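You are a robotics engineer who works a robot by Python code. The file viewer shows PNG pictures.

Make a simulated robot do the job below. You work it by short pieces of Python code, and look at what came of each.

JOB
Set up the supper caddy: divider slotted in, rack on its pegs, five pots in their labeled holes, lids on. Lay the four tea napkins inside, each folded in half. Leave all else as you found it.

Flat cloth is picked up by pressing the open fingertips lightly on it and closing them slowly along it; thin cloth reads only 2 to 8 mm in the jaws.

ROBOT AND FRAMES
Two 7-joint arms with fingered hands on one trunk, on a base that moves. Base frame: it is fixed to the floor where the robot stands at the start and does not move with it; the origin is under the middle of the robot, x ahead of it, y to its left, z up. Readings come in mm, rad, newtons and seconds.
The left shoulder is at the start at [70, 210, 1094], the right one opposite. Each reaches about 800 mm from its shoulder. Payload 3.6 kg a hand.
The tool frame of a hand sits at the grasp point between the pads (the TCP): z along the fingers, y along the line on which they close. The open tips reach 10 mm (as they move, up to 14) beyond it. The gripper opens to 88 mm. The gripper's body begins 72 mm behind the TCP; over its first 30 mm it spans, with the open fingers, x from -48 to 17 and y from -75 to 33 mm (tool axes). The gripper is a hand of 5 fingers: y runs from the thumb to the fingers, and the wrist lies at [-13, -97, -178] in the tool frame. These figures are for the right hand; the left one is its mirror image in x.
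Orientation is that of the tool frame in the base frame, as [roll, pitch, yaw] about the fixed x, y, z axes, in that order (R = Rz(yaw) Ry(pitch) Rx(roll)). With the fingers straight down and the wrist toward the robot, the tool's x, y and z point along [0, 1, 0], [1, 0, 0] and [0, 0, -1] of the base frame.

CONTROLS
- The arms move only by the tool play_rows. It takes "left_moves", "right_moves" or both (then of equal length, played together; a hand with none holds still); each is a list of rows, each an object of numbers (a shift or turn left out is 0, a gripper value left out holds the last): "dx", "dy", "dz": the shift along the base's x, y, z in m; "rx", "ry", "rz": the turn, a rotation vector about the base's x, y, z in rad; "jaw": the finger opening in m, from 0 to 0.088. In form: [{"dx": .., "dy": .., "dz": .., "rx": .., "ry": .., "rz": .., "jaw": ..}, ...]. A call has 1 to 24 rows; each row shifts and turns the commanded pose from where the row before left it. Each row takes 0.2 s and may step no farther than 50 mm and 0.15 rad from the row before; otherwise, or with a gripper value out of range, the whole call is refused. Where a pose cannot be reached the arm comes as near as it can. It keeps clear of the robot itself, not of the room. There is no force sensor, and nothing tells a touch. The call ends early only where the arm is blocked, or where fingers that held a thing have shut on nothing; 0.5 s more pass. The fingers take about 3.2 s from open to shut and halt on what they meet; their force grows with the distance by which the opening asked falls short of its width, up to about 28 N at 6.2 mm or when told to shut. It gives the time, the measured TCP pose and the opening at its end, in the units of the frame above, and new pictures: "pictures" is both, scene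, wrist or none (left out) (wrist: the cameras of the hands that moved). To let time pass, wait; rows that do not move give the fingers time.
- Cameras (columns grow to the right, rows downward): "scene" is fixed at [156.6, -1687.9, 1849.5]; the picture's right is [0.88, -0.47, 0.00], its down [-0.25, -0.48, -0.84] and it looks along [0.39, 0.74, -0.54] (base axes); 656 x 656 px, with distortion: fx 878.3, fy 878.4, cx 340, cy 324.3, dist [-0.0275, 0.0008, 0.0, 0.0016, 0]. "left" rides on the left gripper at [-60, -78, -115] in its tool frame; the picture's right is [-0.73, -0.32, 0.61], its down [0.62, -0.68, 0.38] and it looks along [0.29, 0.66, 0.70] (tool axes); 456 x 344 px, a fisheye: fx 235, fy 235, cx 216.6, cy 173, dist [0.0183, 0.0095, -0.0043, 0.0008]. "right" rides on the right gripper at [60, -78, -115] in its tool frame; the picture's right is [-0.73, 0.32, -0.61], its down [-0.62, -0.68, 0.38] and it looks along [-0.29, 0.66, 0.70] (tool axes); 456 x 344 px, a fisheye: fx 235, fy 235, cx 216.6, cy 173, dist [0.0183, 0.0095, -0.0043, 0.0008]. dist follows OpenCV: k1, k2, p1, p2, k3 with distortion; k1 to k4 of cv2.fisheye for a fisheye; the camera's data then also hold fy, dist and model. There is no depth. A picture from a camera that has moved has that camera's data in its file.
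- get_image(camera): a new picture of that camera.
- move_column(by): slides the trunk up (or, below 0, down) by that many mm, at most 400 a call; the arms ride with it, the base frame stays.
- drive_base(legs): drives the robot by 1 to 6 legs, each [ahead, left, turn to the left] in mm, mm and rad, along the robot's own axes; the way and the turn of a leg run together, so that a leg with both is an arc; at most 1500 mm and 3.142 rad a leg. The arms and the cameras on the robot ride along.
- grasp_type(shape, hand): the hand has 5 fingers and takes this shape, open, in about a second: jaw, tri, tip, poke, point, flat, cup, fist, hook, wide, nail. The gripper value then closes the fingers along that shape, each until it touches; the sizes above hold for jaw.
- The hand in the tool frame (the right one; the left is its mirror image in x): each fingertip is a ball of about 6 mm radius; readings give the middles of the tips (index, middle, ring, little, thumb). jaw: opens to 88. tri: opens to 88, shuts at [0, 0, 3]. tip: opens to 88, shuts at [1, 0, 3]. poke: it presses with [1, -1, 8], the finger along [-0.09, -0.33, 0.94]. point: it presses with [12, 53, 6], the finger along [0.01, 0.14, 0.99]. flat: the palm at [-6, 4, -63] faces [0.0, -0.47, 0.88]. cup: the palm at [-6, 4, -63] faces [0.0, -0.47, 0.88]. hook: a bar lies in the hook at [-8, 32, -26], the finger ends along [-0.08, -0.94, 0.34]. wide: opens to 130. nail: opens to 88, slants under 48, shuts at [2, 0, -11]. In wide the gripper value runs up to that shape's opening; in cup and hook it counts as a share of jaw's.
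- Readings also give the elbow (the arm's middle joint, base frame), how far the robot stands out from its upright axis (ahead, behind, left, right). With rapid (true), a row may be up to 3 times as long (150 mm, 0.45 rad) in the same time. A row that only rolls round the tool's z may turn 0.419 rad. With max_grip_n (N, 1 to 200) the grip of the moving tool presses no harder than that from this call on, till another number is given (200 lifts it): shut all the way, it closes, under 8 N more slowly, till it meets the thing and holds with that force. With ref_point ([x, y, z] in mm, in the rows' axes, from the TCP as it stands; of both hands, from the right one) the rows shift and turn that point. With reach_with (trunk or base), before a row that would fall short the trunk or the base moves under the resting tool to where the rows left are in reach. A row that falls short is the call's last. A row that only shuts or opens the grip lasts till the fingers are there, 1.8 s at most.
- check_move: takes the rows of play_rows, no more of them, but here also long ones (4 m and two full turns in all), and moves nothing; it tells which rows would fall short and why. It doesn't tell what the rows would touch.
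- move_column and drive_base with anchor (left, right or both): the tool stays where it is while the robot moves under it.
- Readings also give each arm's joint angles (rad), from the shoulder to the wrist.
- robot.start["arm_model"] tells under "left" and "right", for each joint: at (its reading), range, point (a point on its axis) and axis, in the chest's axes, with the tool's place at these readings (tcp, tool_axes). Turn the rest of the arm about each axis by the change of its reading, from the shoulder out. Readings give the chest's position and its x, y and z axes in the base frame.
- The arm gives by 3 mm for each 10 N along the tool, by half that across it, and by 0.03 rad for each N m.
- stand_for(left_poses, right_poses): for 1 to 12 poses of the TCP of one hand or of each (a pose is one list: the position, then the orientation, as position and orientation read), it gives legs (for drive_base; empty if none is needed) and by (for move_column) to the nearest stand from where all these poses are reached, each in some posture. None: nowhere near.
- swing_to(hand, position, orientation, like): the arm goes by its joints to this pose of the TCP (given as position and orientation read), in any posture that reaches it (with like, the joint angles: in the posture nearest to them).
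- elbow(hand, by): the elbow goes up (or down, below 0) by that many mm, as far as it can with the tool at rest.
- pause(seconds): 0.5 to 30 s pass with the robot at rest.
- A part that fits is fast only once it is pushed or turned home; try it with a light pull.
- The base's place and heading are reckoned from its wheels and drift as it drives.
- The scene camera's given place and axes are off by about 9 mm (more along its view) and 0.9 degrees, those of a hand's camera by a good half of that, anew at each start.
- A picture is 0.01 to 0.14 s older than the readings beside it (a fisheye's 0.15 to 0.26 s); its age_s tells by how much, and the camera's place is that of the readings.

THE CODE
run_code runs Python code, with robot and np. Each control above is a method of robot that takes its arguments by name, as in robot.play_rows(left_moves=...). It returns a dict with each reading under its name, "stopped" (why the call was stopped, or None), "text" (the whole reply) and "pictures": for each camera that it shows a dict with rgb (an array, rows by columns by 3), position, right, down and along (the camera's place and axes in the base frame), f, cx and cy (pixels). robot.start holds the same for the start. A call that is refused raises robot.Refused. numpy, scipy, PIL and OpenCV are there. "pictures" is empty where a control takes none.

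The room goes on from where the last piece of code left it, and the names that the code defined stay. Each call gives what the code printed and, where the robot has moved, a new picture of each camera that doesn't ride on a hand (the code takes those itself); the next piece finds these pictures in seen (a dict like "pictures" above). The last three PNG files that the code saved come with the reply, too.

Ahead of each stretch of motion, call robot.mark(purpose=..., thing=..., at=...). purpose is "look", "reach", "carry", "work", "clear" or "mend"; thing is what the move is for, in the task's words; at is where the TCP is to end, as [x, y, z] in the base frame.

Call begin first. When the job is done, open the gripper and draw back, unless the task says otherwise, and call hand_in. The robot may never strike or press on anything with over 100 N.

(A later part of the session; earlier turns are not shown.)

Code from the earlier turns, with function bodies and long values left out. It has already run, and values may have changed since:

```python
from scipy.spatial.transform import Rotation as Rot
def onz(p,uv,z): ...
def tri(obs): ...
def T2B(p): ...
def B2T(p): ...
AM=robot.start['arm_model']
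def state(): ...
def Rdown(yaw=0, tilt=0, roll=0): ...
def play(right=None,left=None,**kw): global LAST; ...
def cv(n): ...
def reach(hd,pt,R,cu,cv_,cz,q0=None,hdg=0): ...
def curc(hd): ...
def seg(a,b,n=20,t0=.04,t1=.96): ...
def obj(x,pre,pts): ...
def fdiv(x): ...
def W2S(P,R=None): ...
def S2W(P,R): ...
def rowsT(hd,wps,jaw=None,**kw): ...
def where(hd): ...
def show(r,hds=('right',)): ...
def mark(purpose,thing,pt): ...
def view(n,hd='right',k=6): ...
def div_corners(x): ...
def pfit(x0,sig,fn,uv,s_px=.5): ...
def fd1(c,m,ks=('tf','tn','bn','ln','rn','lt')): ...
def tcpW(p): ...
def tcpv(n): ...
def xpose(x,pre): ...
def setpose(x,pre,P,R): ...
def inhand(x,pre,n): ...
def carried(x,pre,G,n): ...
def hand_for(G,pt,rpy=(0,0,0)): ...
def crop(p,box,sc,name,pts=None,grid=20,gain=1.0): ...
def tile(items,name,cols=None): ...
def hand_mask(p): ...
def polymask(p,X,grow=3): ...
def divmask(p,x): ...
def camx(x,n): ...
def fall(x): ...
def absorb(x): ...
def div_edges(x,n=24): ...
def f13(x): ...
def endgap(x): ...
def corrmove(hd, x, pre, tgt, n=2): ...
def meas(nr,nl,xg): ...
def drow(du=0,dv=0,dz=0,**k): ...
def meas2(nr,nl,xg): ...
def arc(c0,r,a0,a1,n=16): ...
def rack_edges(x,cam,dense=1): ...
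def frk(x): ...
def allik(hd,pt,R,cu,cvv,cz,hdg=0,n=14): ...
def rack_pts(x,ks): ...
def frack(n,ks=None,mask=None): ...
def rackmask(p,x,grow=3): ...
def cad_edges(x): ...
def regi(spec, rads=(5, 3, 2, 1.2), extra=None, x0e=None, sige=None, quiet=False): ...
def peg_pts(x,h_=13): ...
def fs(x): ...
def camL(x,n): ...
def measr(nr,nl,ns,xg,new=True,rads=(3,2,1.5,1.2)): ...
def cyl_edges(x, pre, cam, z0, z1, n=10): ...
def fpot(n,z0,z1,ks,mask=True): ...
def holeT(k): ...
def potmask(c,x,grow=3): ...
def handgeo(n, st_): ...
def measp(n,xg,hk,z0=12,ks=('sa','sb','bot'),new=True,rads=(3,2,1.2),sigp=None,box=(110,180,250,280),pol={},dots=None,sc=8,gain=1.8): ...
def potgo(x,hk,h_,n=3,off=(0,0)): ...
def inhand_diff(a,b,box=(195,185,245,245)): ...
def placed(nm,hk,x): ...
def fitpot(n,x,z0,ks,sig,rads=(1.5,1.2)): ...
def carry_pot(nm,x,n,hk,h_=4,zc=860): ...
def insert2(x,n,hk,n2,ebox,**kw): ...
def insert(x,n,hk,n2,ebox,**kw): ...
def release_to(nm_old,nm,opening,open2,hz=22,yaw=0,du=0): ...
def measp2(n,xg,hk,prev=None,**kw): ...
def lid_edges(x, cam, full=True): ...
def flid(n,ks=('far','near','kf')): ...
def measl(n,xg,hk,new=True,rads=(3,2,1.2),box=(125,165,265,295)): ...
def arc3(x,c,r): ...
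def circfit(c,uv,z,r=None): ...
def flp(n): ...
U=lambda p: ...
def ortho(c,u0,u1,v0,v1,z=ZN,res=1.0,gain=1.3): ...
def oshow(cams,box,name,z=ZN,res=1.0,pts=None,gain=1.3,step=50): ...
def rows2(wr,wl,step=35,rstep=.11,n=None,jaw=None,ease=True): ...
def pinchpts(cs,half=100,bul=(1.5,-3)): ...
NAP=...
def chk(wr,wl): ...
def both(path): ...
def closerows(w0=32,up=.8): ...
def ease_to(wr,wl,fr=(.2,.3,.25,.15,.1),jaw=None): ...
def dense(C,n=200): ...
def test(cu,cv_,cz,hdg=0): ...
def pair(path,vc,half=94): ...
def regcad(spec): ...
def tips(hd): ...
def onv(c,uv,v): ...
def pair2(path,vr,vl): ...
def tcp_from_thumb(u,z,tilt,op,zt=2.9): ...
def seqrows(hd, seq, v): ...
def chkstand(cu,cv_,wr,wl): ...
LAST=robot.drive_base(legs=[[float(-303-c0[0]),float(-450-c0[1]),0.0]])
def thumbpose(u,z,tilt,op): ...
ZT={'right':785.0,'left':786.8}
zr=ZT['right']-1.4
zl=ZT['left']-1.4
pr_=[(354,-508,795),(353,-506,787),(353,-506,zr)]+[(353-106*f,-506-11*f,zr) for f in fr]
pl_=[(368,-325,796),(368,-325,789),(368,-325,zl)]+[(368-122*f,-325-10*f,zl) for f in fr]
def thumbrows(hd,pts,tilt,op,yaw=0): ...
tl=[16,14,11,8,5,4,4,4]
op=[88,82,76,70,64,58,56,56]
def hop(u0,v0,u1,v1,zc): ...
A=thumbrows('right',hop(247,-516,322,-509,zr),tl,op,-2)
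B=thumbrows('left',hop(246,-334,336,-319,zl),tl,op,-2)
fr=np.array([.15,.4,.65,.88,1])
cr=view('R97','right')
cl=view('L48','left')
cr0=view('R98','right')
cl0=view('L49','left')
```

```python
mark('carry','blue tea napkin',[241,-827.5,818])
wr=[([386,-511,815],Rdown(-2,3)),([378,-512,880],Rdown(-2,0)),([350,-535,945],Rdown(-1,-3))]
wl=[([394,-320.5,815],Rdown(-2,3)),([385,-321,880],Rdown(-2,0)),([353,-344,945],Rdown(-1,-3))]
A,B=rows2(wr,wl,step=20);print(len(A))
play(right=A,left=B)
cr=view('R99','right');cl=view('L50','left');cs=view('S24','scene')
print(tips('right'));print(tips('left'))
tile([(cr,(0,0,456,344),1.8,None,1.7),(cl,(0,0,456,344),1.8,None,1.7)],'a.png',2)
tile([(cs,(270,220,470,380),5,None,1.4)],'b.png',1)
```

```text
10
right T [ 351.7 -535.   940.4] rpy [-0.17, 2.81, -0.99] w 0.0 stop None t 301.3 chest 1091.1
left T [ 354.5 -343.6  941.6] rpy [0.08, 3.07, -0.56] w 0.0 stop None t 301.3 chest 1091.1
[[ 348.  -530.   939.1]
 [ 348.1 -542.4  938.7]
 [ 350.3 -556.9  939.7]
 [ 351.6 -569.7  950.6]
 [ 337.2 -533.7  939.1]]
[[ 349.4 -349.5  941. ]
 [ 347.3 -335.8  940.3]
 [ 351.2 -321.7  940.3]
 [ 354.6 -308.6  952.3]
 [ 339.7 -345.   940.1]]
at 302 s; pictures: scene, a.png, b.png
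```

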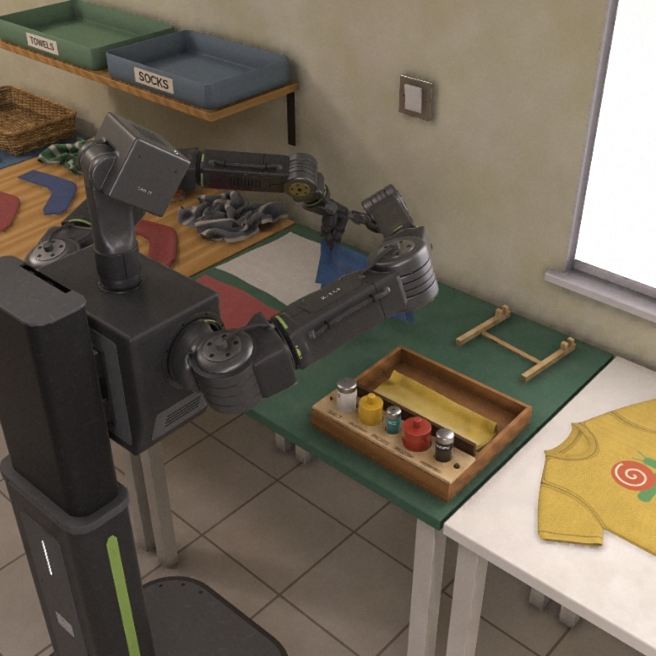

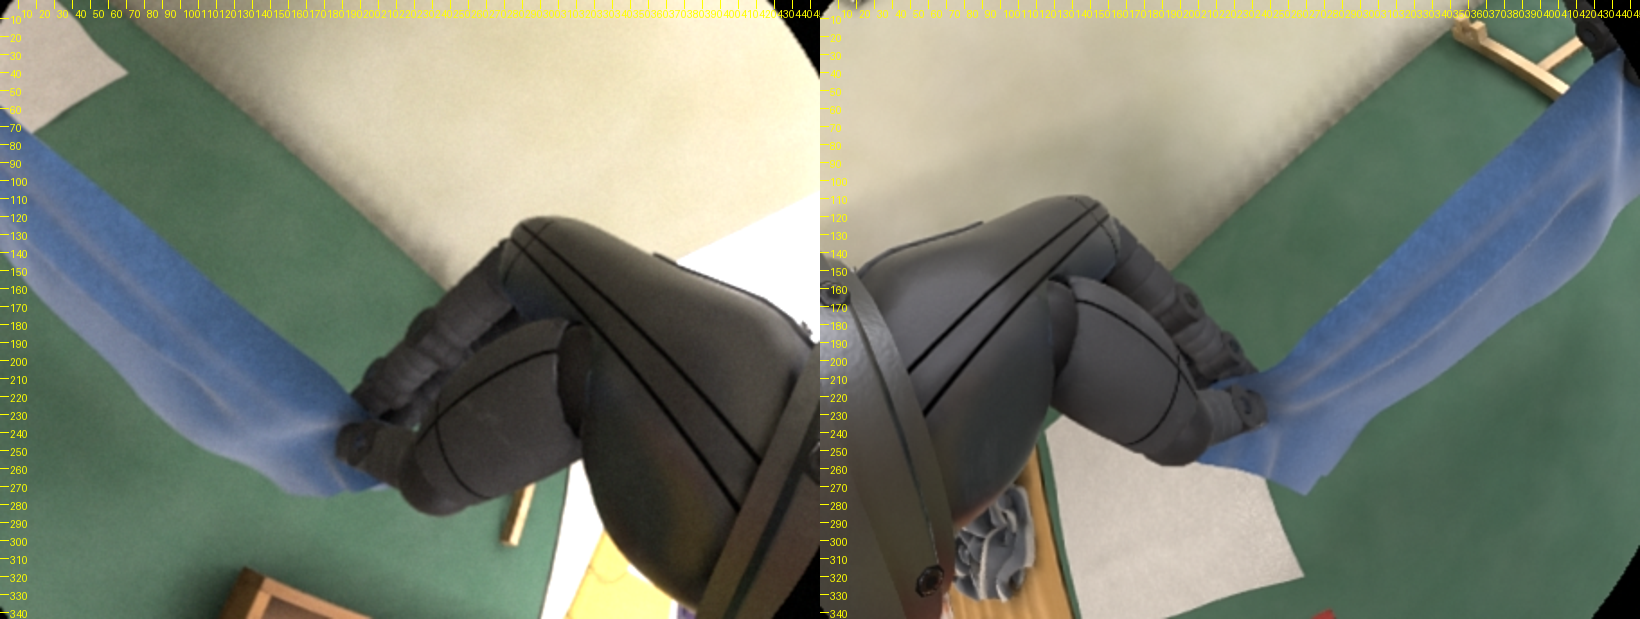

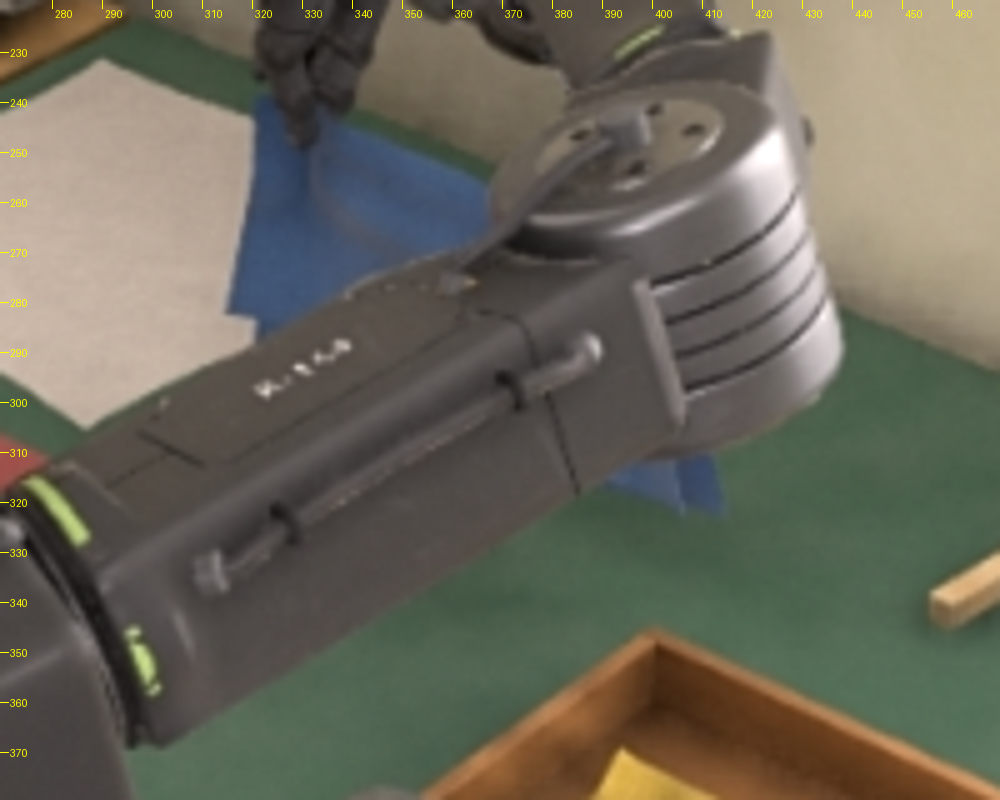

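```python
X,e=tri([(cs,(315,282)),(cl,(270,274))]);print('near-left',B2T(X).round(1),e)
for v in (-555,-562): print('near-right',onv(cs,(406,322),v).round(1),'far-right',onv(cs,(414.5,323),v).round(1))
for z in (820,830): print('far-left?',B2T(onz(cl,(281.5,264),z)).round(1))
wr=[([290,-640,968],Rdown(0,-4)),([215,-800,965],Rdown(0,-8)),([170,-828,950],Rdown(0,-12)),([140,-828,930],Rdown(0,-16)),([112,-828,926],Rdown(0,-19))]
wl=[([p[0],p[1]+191,p[2]],R) for p,R in wr]
chk(wr,wl)
```

```text
near-left [ 324.9 -313.9  844.3] [0.7, 0.7]
near-right [ 338.9 -555.   836.4] far-right [ 369.7 -555.   818.2]
near-right [ 329.  -562.   844.4] far-right [ 359.6 -562.   826.4]
far-left? [ 332.1 -320.4  820. ]
far-left? [ 330.  -323.6  830. ]
every row is in reach
at 302 s; pictures: scene
```

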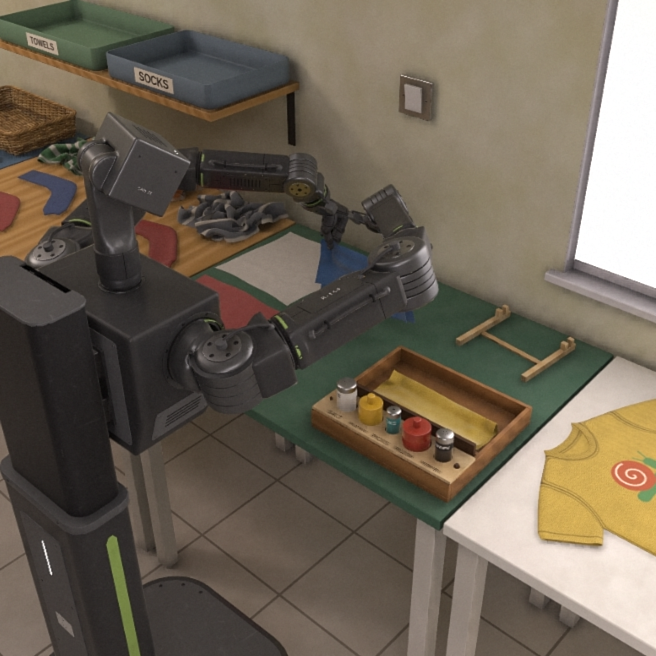

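```python
wr=[([290,-640,966],Rdown(0,-4)),([215,-795,964],Rdown(0,-7)),([165,-828,948],Rdown(0,-9)),([134,-828,926],Rdown(0,-11))]
wl=[([p[0],p[1]+191,p[2]],R) for p,R in wr]
A,B=rows2(wr,wl,step=28);print(len(A))
play(right=A,left=B)
cr0=view('R100','right');cl0=view('L51','left')
path=[(137,914,-11),(169,894,-9),(199,865,-5),(229,836,0),(243,821,3)]
A,B=rows2(*pair2(path,-828,-637),step=15);print(len(A))
play(right=A,left=B)
cr=view('R101','right');cl=view('L52','left');cs=view('S25','scene')
print(tips('right'));print(tips('left'))
tile([(cr0,(0,0,456,344),1.8,None,1.5),(cl0,(0,0,456,344),1.8,None,1.5),(cr,(0,0,456,344),1.8,None,1.5),(cl,(0,0,456,344),1.8,None,1.5)],'a.png',2)
oshow([cr,cl],(60,320,-900,-560),'b.png',z=803,res=.5,gain=1.5,step=20)
```

```text
16
right T [ 135.  -828.   926.2] rpy [-0.01, 11.07, -0.2] w 0.0 stop None t 306.4 chest 1091.9
left T [ 134.1 -638.5  926. ] rpy [-0.08, 11.07, -0.05] w 0.0 stop None t 306.4 chest 1091.9
12
right T [ 242.8 -828.2  820.9] rpy [0.16, -2.79, 0.34] w 0.0 stop None t 310.2 chest 1091.2
left T [ 243. -636.  821.] rpy [0.11, -3.18, -0.2] w 0.0 stop None t 310.2 chest 1091.2
[[ 239.1 -823.4  819.1]
 [ 239.5 -835.8  818.7]
 [ 242.  -850.3  819.9]
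 [ 242.5 -863.1  830.8]
 [ 229.3 -826.7  818.6]]
[[ 237.9 -641.6  820. ]
 [ 235.8 -627.9  819.1]
 [ 239.7 -613.8  819.4]
 [ 241.6 -600.7  831.8]
 [ 228.3 -637.2  818. ]]
at 310 s; pictures: scene, a.png, b.png
```

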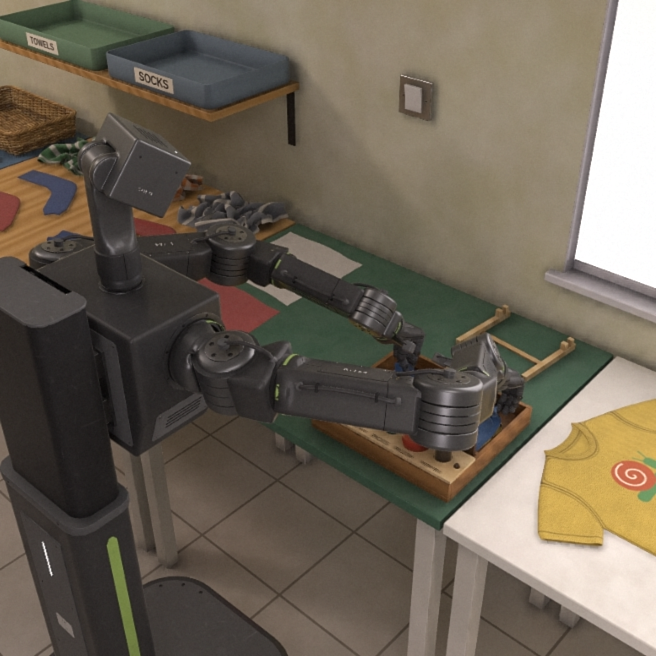

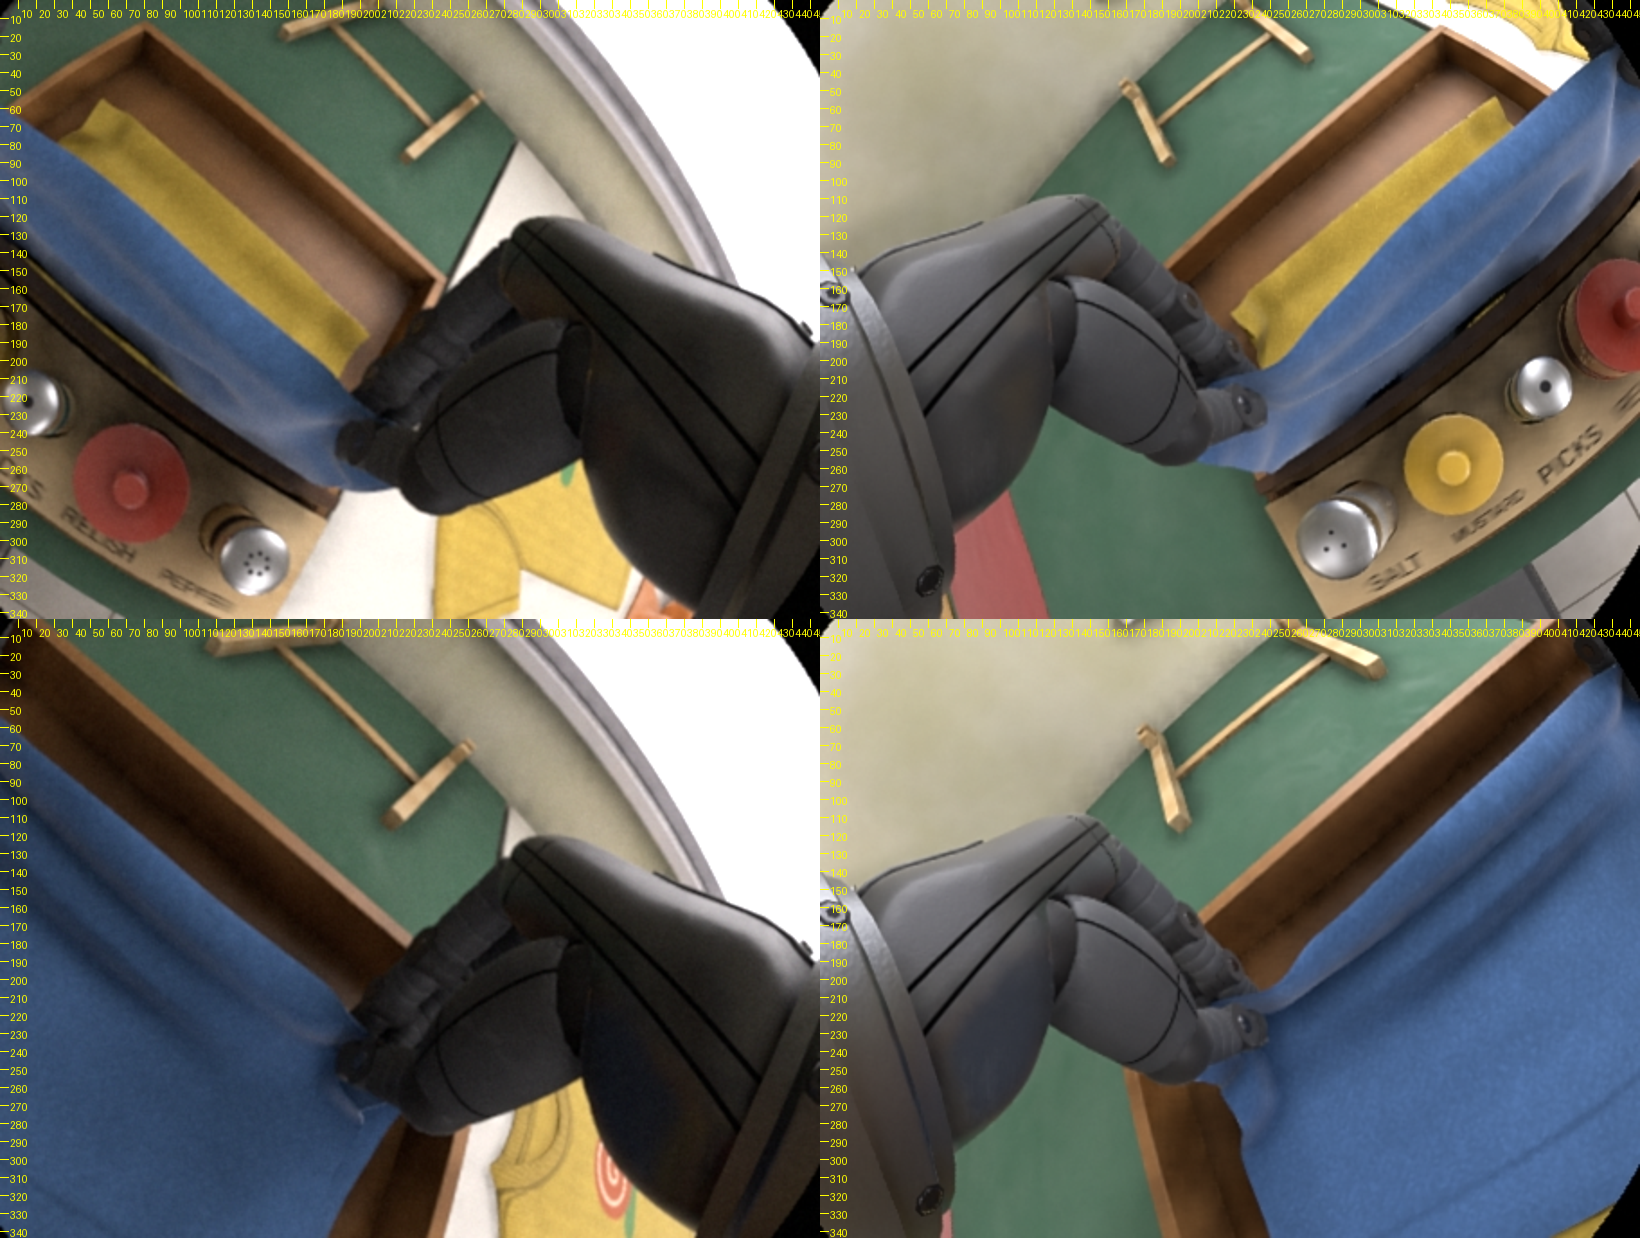

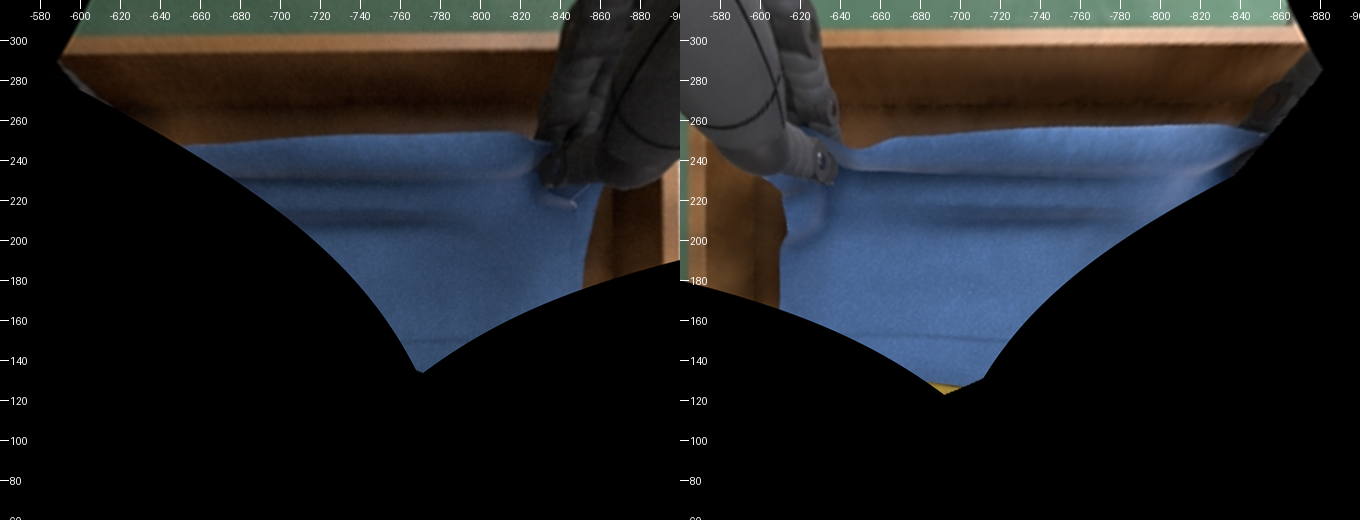

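```python
mark('work','blue tea napkin',[229,-828,821])
A,B=ease_to(([229,-828,821],Rdown(0,-4)),([229,-637,821],Rdown(0,-4)),fr=(.25,.35,.28,.12))
play(right=A,left=B)
cr=view('R102','right');cl=view('L53','left')
tile([(cr,(0,0,456,344),1.8,None,1.7),(cl,(0,0,456,344),1.8,None,1.6)],'a.png',2)
oshow([cr,cl],(60,320,-900,-560),'b.png',z=803,res=.5,gain=1.8,step=20)
```

```text
right T [ 229.  -828.2  821.3] rpy [-0.13, 3.8, -0.06] w 0.0 stop None t 311.6 chest 1091.2
left T [ 228.5 -636.4  821.2] rpy [0.11, 3.99, -0.19] w 0.0 stop None t 311.6 chest 1091.2
at 312 s; pictures: scene, a.png, b.png
```

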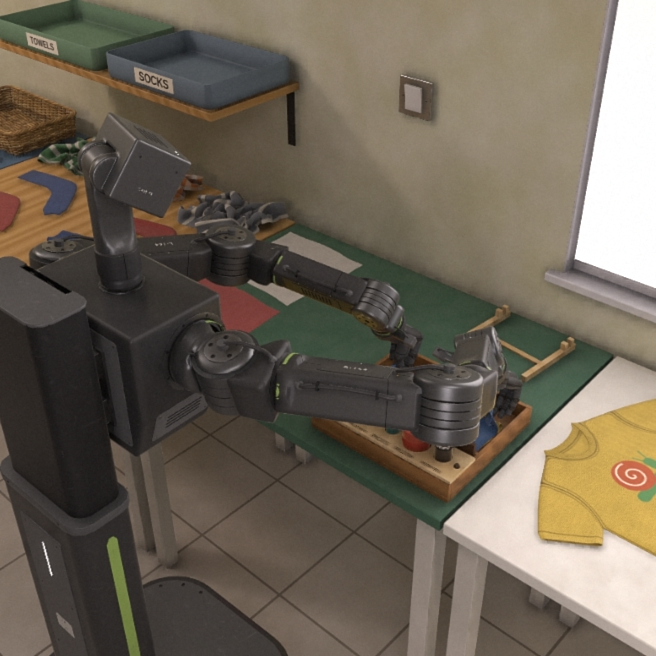

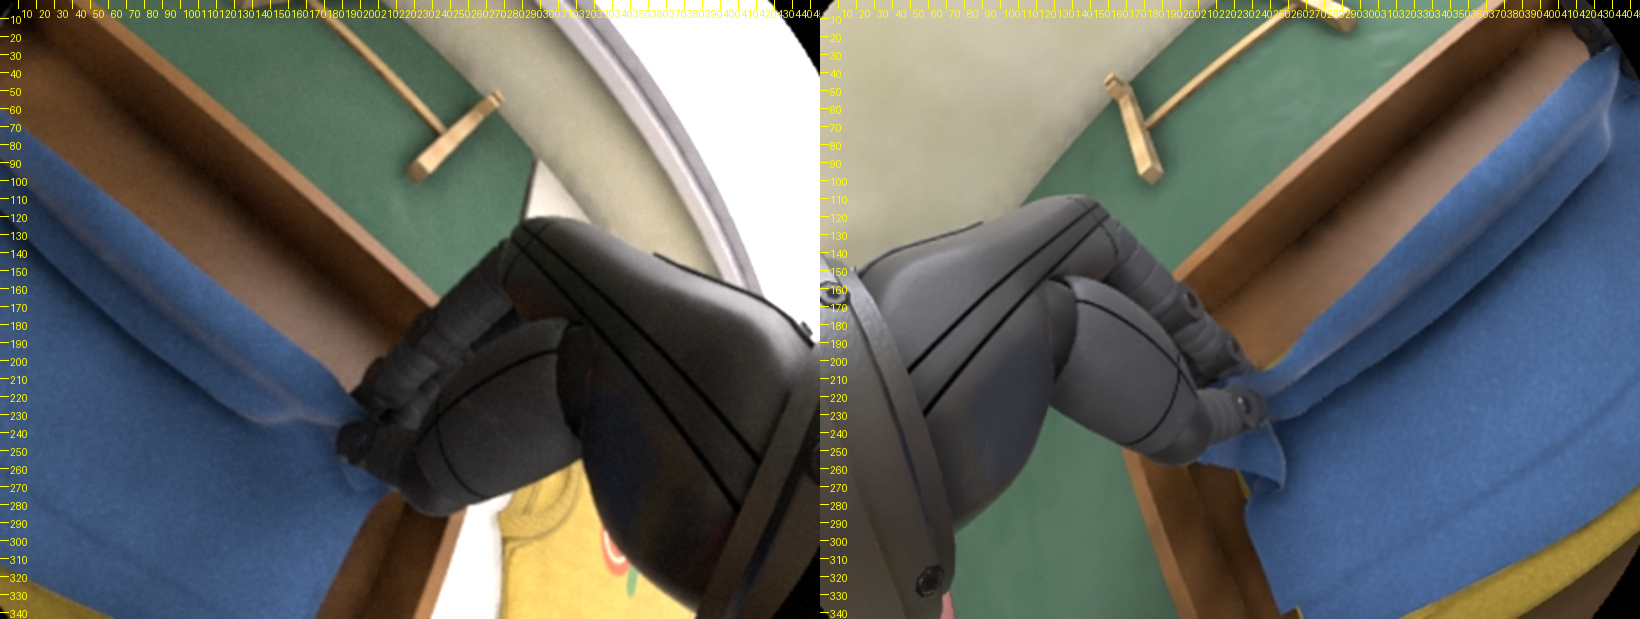

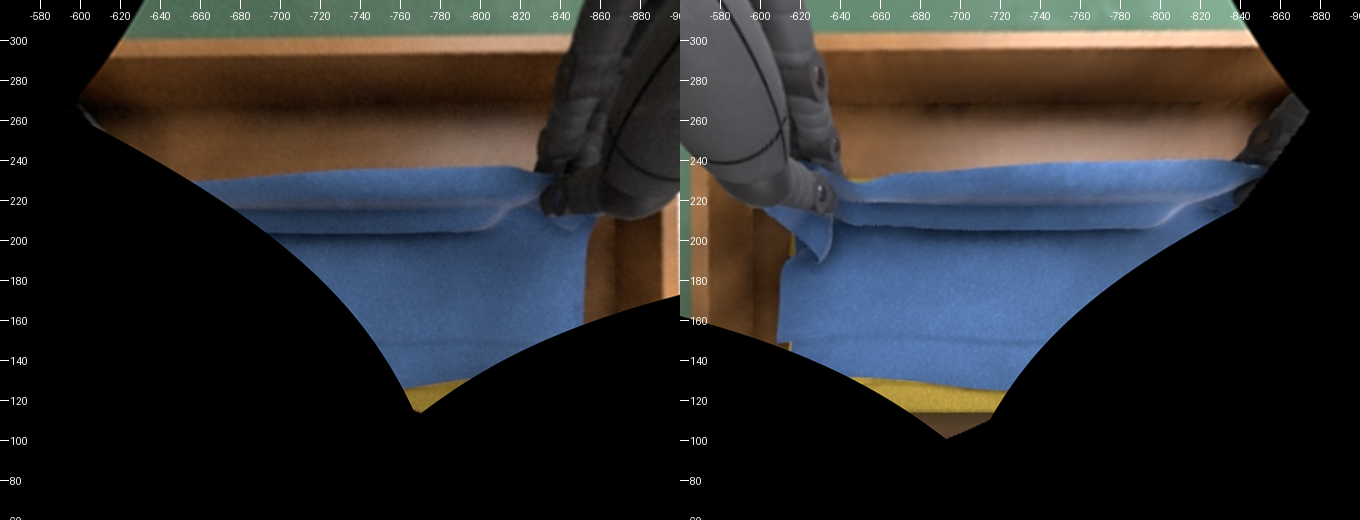

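```python
A,B=ease_to(([242,-828,822],Rdown(0,4)),([242,-637,822],Rdown(0,4)),fr=(.3,.4,.3))
play(right=A,left=B)
mark('clear','blue tea napkin',[215,-828,935])
play(right=[{'jaw':0.026}],left=[{'jaw':0.026}])
A,B=rows2(*pair2([(247,845,4),(215,935,2)],-828,-637),step=24);print(len(A))
A[2]['jaw']=B[2]['jaw']=0.056
play(right=A,left=B)
cr=view('R103','right');cl=view('L54','left');cs=view('S26','scene')
tile([(cr,(0,0,456,344),1.8,None,1.7),(cl,(0,0,456,344),1.8,None,1.6)],'a.png',2)
oshow([cr,cl],(60,320,-900,-560),'b.png',z=803,res=.4,gain=1.7,step=20)
```

```text
right T [ 241.7 -828.2  821.8] rpy [0.03, -3.82, -0.02] w 0.0 stop None t 312.8 chest 1091.2
left T [ 242.2 -637.2  822.2] rpy [-0.15, -3.71, 0.13] w 0.0 stop None t 312.8 chest 1091.2
right T [ 241.7 -828.3  821.9] rpy [0.04, -3.86, -0.03] w 24.0 stop None t 314.0 chest 1091.2
left T [ 242.2 -637.3  822.3] rpy [-0.1, -3.78, 0.12] w 25.3 stop None t 314.0 chest 1091.2
6
right T [ 215.6 -827.4  934.9] rpy [-0.11, -2.39, -0.2] w 57.6 stop None t 315.7 chest 1091.1
left T [ 214.7 -636.8  934.4] rpy [-0.01, -2.21, 0.11] w 56.0 stop None t 315.7 chest 1091.1
at 316 s; pictures: scene, a.png, b.png
```

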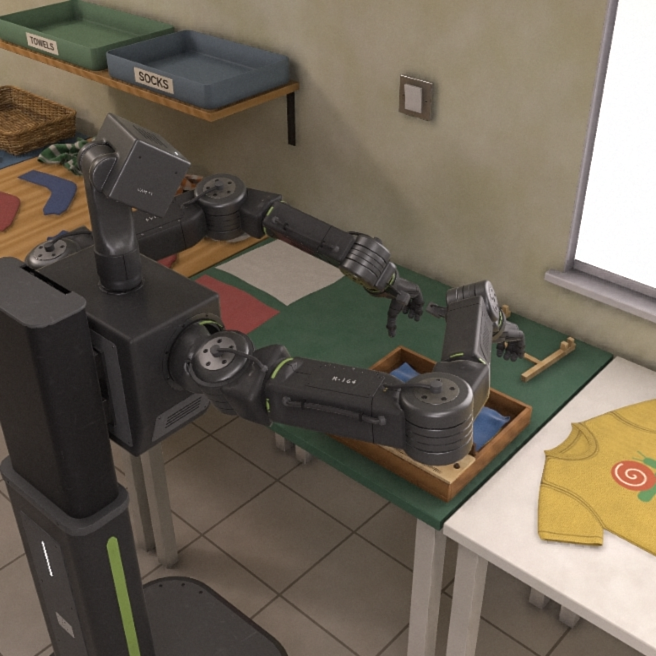

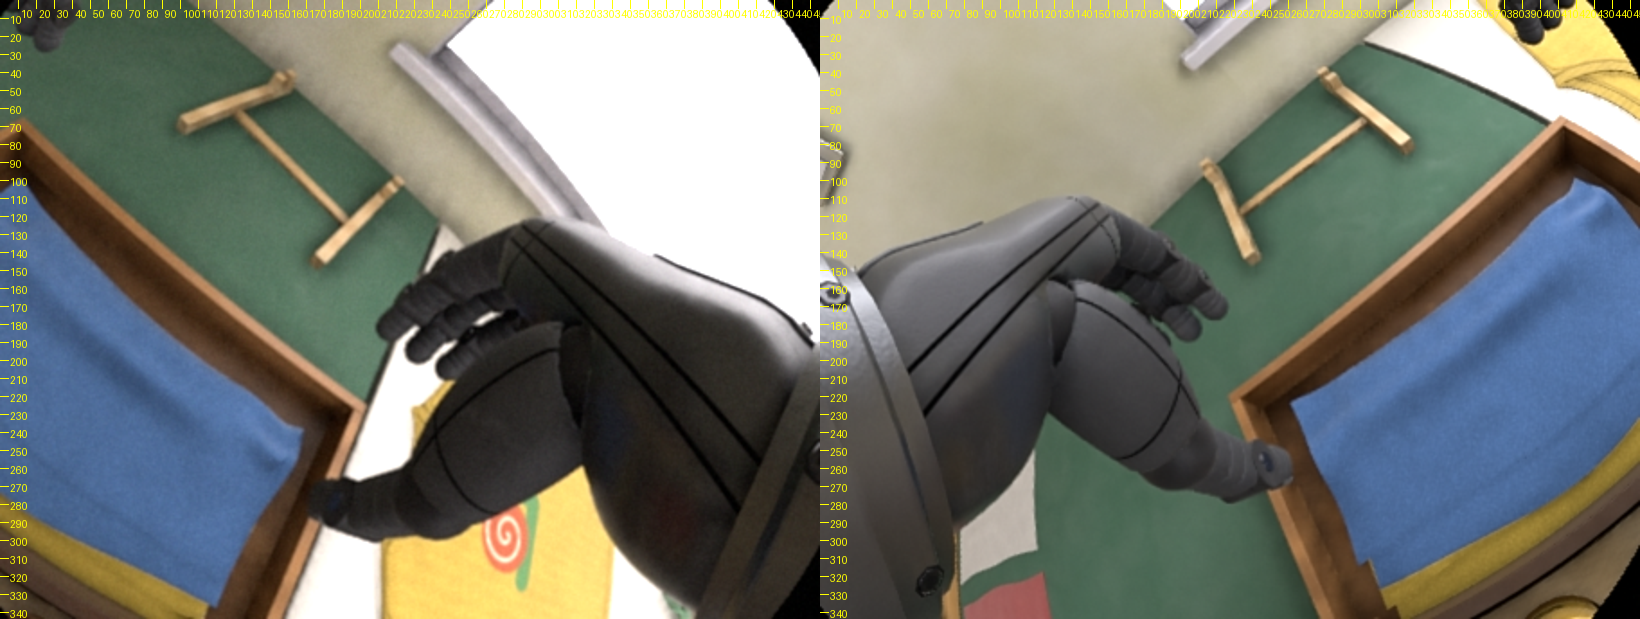

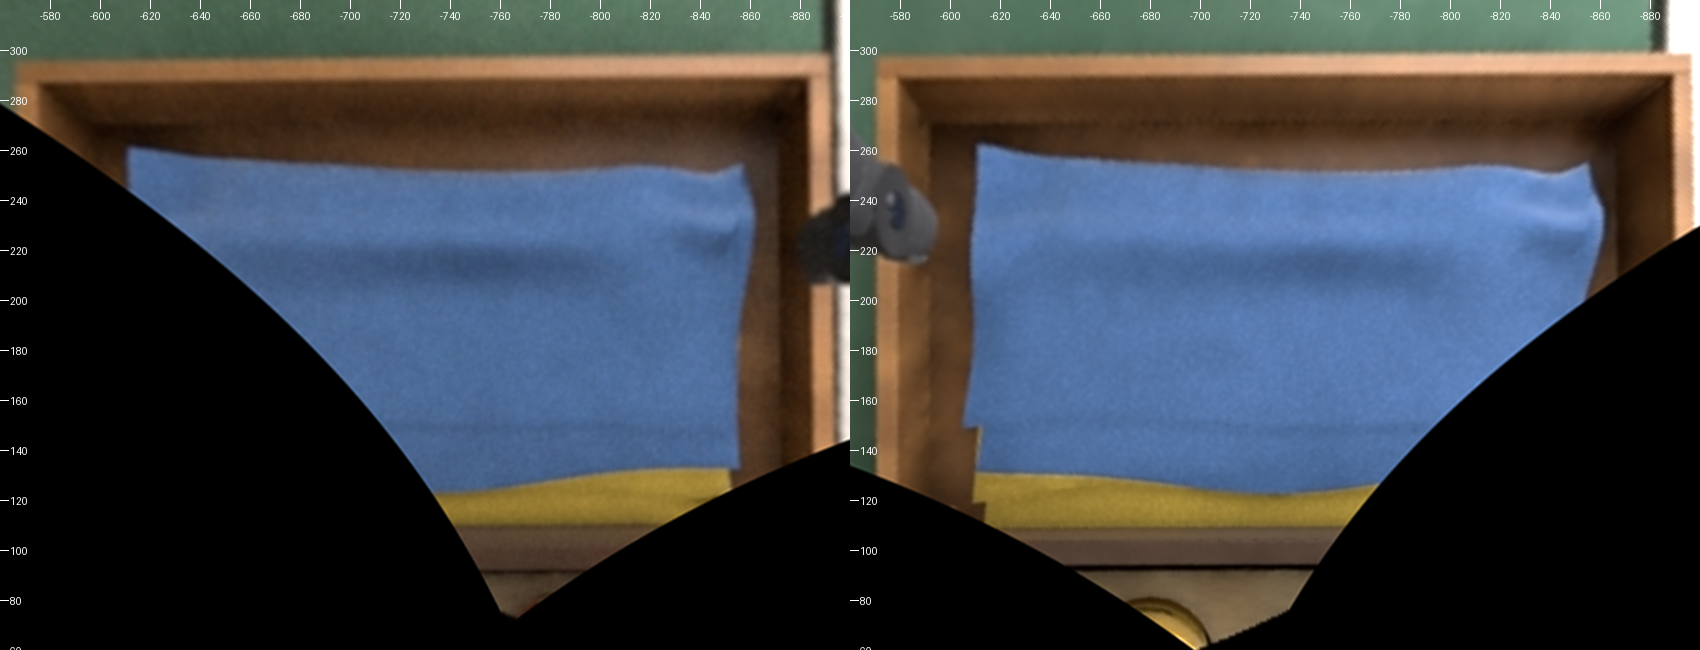

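```python
oshow([cv('S13'),cv('S18'),cv('S26'),cv('L22'),cv('L54')],(-30,300,-300,20),'b.png',z=780.5,res=.85,gain=1.3,step=50,pts=NAP['red'])
oshow([cv('S13'),cv('S18'),cv('S26'),cv('R71')],(260,590,-310,20),'a.png',z=780.5,res=.75,gain=1.1,step=50,pts=NAP['white'])
```

```text
at 316 s; pictures: b.png, a.png
```

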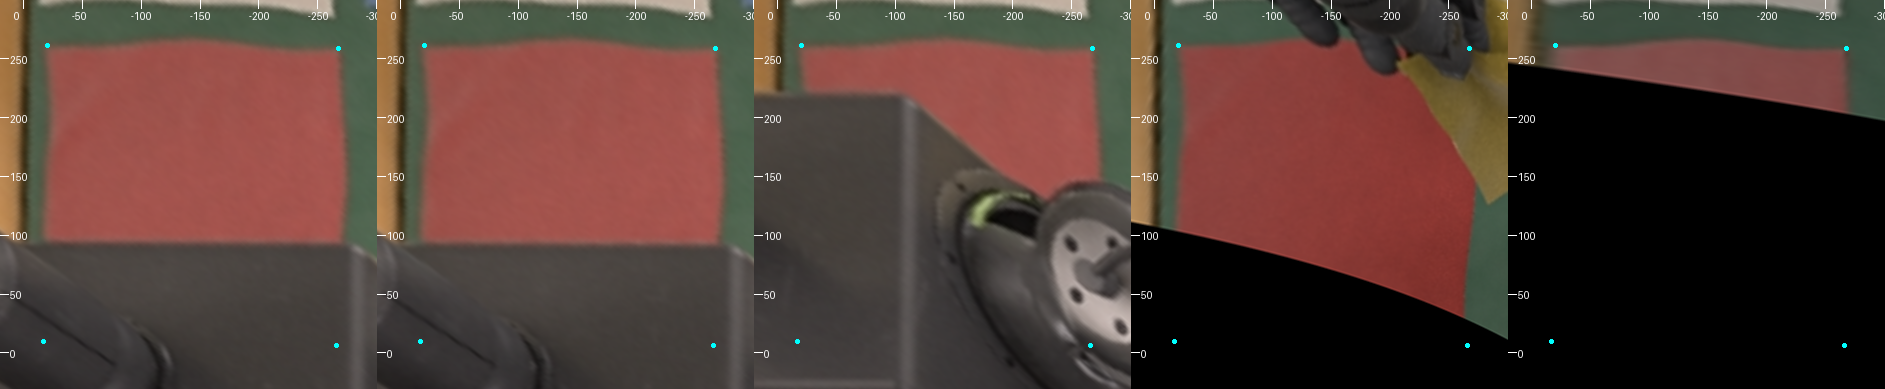

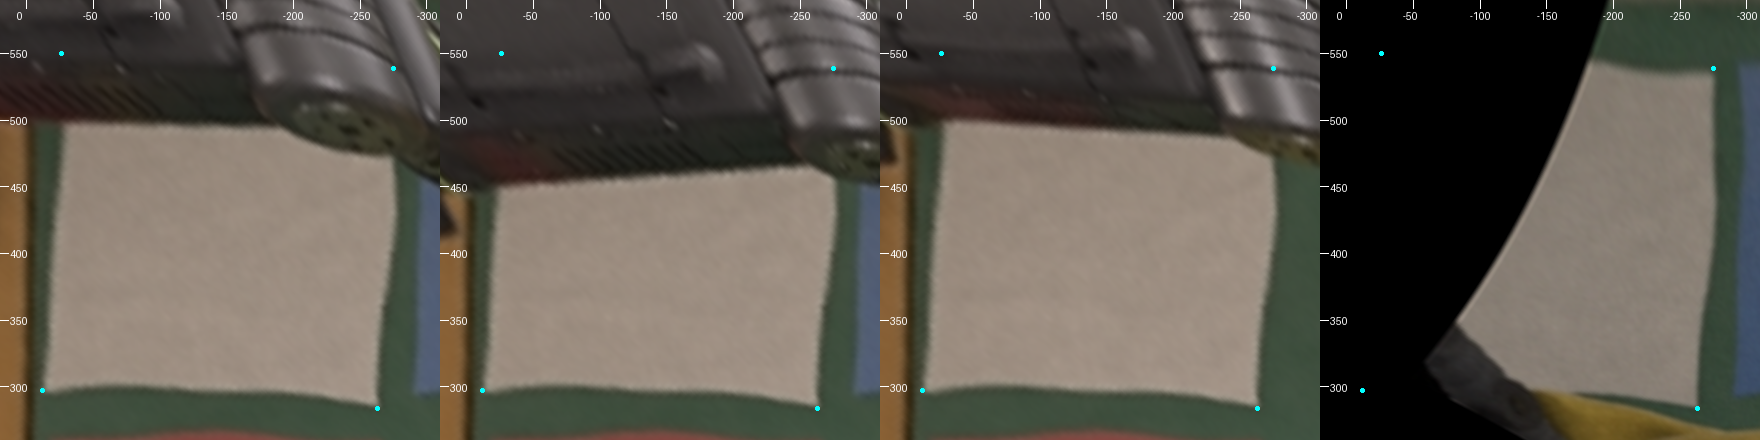

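```python
ur,z0=thumbpose(9+92,812,4,56);ul,_=thumbpose(14+92,812,4,56)
wr=[([195,-650,938],Rdown(0,2)),([160,-400,915],Rdown(0,3)),([ur,-241.5,850],Rdown(-1,4))]
wl=[([195,-460,938],Rdown(0,2)),([163,-210,915],Rdown(0,3)),([ul,-51.5,850],Rdown(-1,4))]
print(ur,ul,z0)
chk(wr+[([ur,-241.5,788],Rdown(-1,4)),([ur+36,-241.5,788],Rdown(-1,4)),([170,-250,950],Rdown(-1,-3))],wl+[([ul,-51.5,789],Rdown(-1,4)),([ul+36,-51.5,789],Rdown(-1,4)),([170,-60,950],Rdown(-1,-3))])
for hd,w in(('right',wr),('left',wl)):
    q=None
    for p,R in w+[([w[-1][0][0],w[-1][0][1],788],w[-1][1])]:
        q,e=reach(hd,p,R,-305.6,-452.4,1091,q);print(hd,np.round(p),round(e,1),q.round(2))
print(np.round(AM['right']['range'],2).tolist(),np.round(AM['left']['range'],2).tolist())
```

```text
135.25761253856479 140.25761253856479 816.6710687382621
every row is in reach
right [ 195 -650  938] 0.0 [ 1.9  1.  -1.9  2.2 -2.1  1.2 -1.9]
right [ 160 -400  915] 0.0 [ 1.9  0.2 -1.9  1.9 -2.1  1.4 -1.3]
right [ 135. -242.  850.] 1.8 [ 1.7 -0.4 -1.9  1.4 -2.1  1.4 -1.2]
right [ 135. -242.  788.] 3.3 [ 1.5 -0.4 -2.   1.4 -2.2  1.4 -1.2]
left [ 195 -460  938] 0.0 [ 1.9  0.3 -1.8  1.9  1.1 -1.4  1.7]
left [ 163 -210  915] 0.0 [ 1.9  1.2 -1.9  2.3  0.9 -1.1  1.2]
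left [140. -52. 850.] 0.0 [ 1.8  1.7 -2.   2.1  1.  -0.8  0.7]
left [140. -52. 788.] 0.0 [ 1.7  1.6 -2.1  2.   0.8 -0.6  0.9]
[[-1.15, 2.97], [-0.4, 2.57], [-2.57, 2.57], [0.03, 2.51], [-2.86, 2.86], [-1.41, 1.41], [-3.0, 3.0]] [[-1.15, 2.97], [-0.4, 2.57], [-2.57, 2.57], [0.03, 2.51], [-2.86, 2.86], [-1.41, 1.41], [-3.0, 3.0]]
at 316 s; pictures: scene
```

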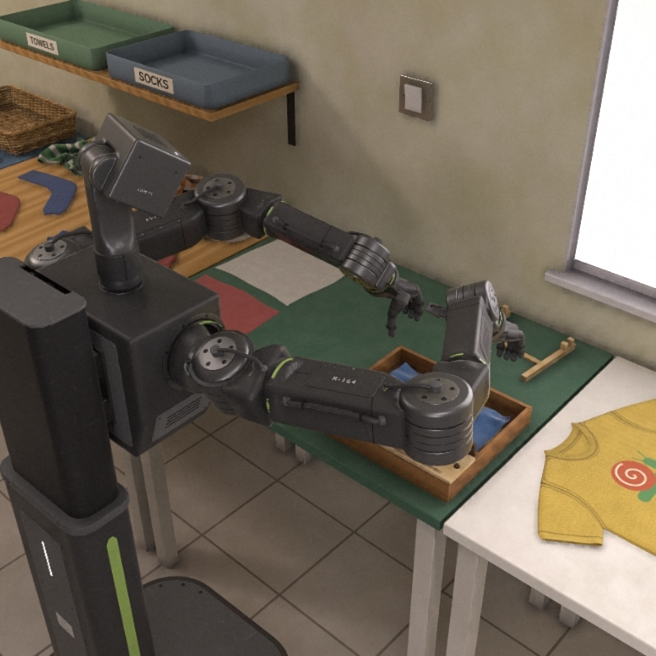

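```python
mark('reach','red tea napkin',[171,-240,789])
wr[-1]=([ur,-240,858],Rdown(-1,4));wl[-1]=([ul,-52,858],Rdown(-1,4))
A,B=rows2(wr,wl,step=40);print(len(A))
play(right=A,left=B)
cr=view('R104','right');cl=view('L55','left');cs=view('S27','scene')
print(LAST['right_joint angles'])
oshow([cr,cl],(-30,300,-300,20),'b.png',z=780.5,res=.45,gain=1.3,step=20,pts=NAP['red'])
tile([(cs,(320,300,560,520),4,None,1.4)],'a.png',1)
```

```text
17
right T [ 135.9 -241.   858.3] rpy [0.26, -3.85, -0.87] w 57.6 stop None t 320.7 chest 1091.5
left T [140.6 -51.7 858.9] rpy [0.03, -3.9, -0.91] w 56.3 stop None t 320.7 chest 1091.5
[1.73, -0.353, -1.904, 1.426, -2.073, 1.398, -1.215]
at 321 s; pictures: scene, b.png, a.png
```

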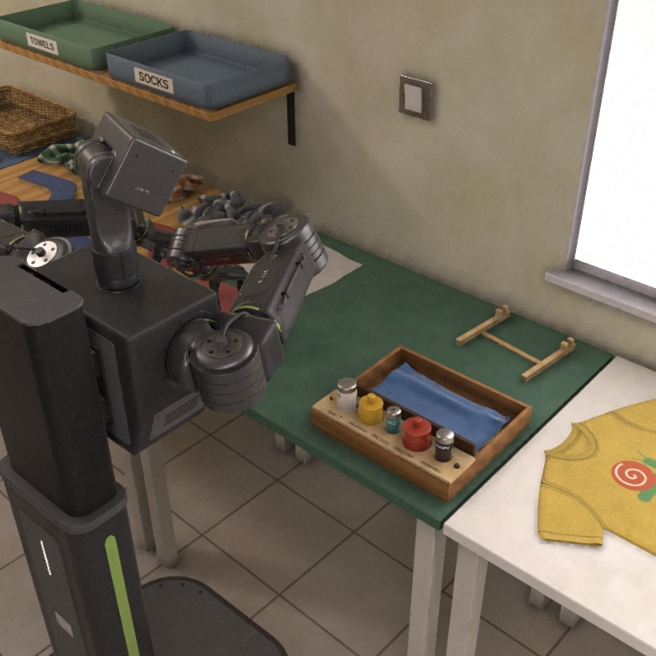

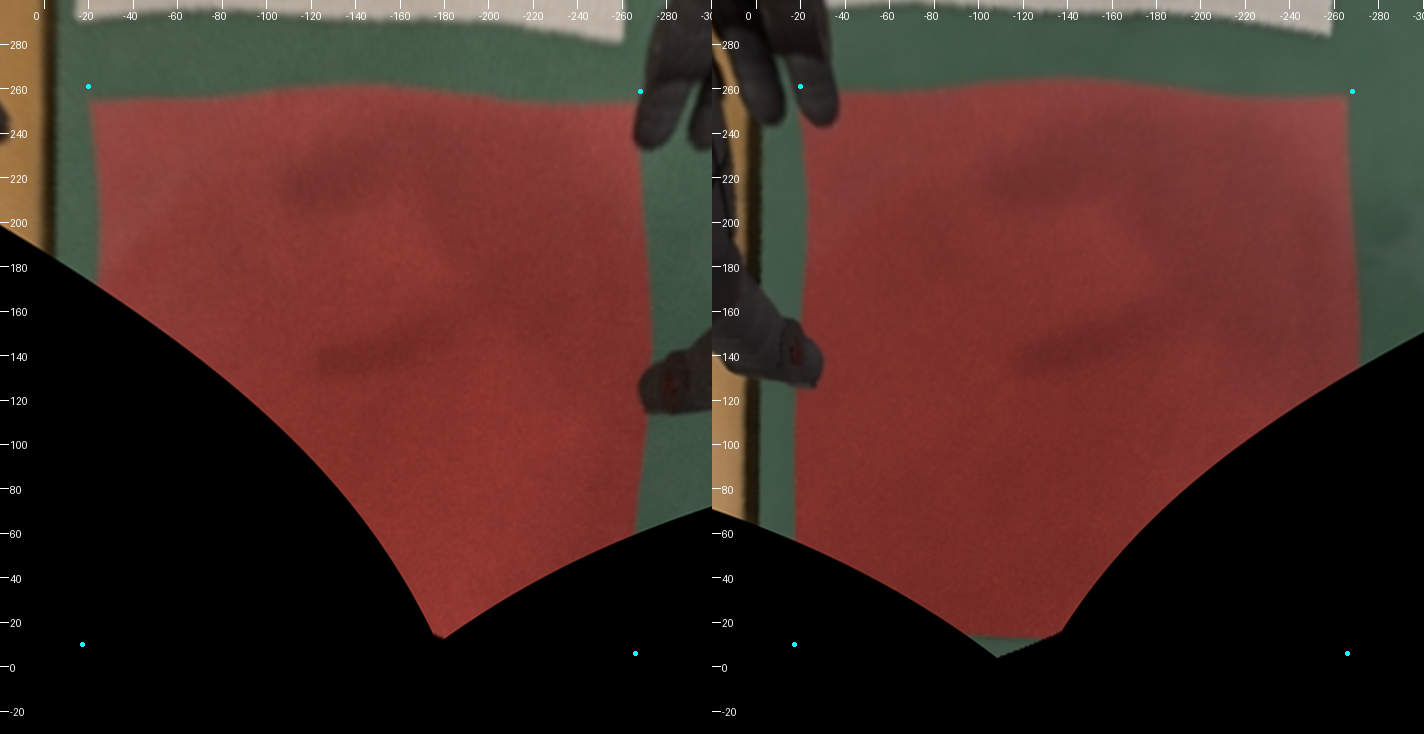

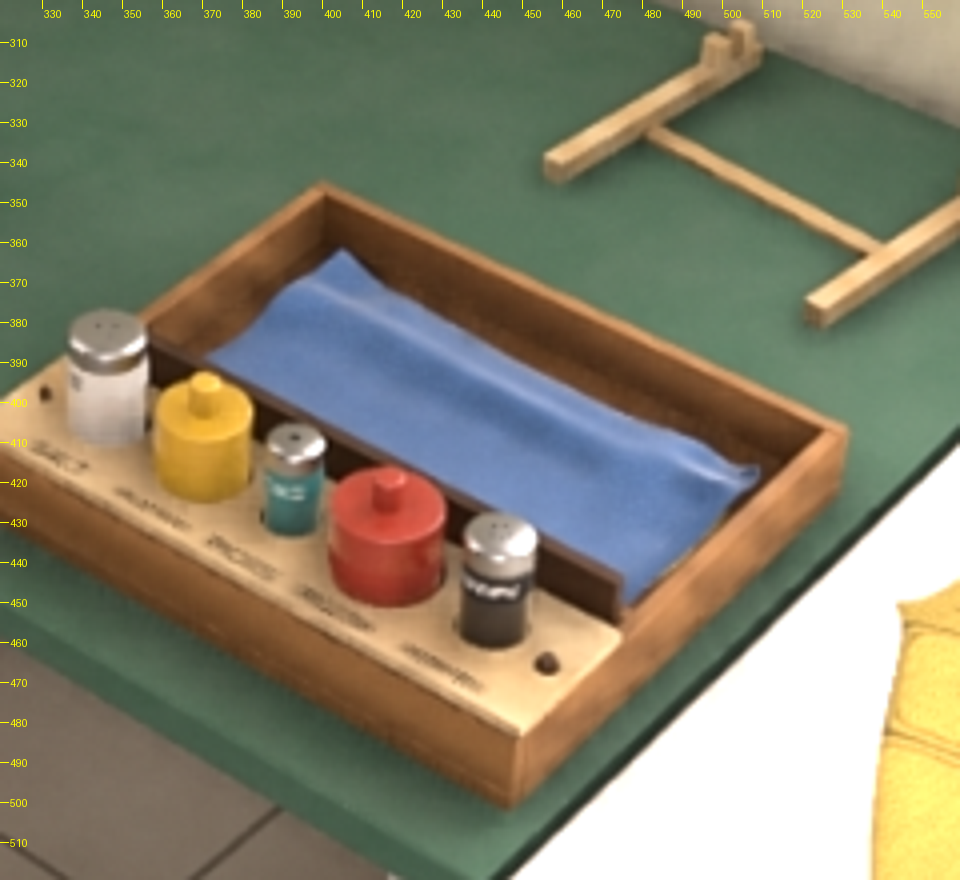

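```python
def descend(hd,u,v,zc,yaw):
    P=tips(hd)[4];z0=P[2];f=np.array([.2,.52,.8,.94,.985,1])
    return [(P[0]+(u-P[0])*min(1,a*1.2),v,z0+(zc-z0)*a) for a in f]
zr,zl=784.2,785.3
fr=np.array([.12,.33,.58,.8,.94,1])
A=thumbrows('right',descend('right',100.5,-239.5,zr,-1)+[(100.5,-239.5,zr)],4,56,-1)
B=thumbrows('left',descend('left',103,-51.5,zl,-1)+[(103,-51.5,zl)],4,56,-1)
play(right=A,left=B)
print(tips('right'));print(tips('left'));print(LAST['right_joint angles'])
```

```text
right T [ 134.5 -240.3  791.9] rpy [-0.07, -4.03, -0.87] w 57.3 stop None t 322.2 chest 1092.3
left T [136.8 -52.9 792.3] rpy [0.0, -3.88, -0.93] w 56.0 stop None t 322.2 chest 1092.3
[[ 169.5 -234.9  789.3]
 [ 168.8 -249.5  792.1]
 [ 168.6 -262.8  794.1]
 [ 170.  -275.4  804.4]
 [ 100.3 -238.7  786.5]]
[[170.4 -58.4 789.9]
 [170.7 -45.3 790.2]
 [170.5 -30.  795.2]
 [170.7 -17.5 804.1]
 [101.9 -53.2 787.7]]
[1.504, -0.368, -1.944, 1.339, -2.267, 1.407, -1.22]
at 322 s; pictures: scene
```

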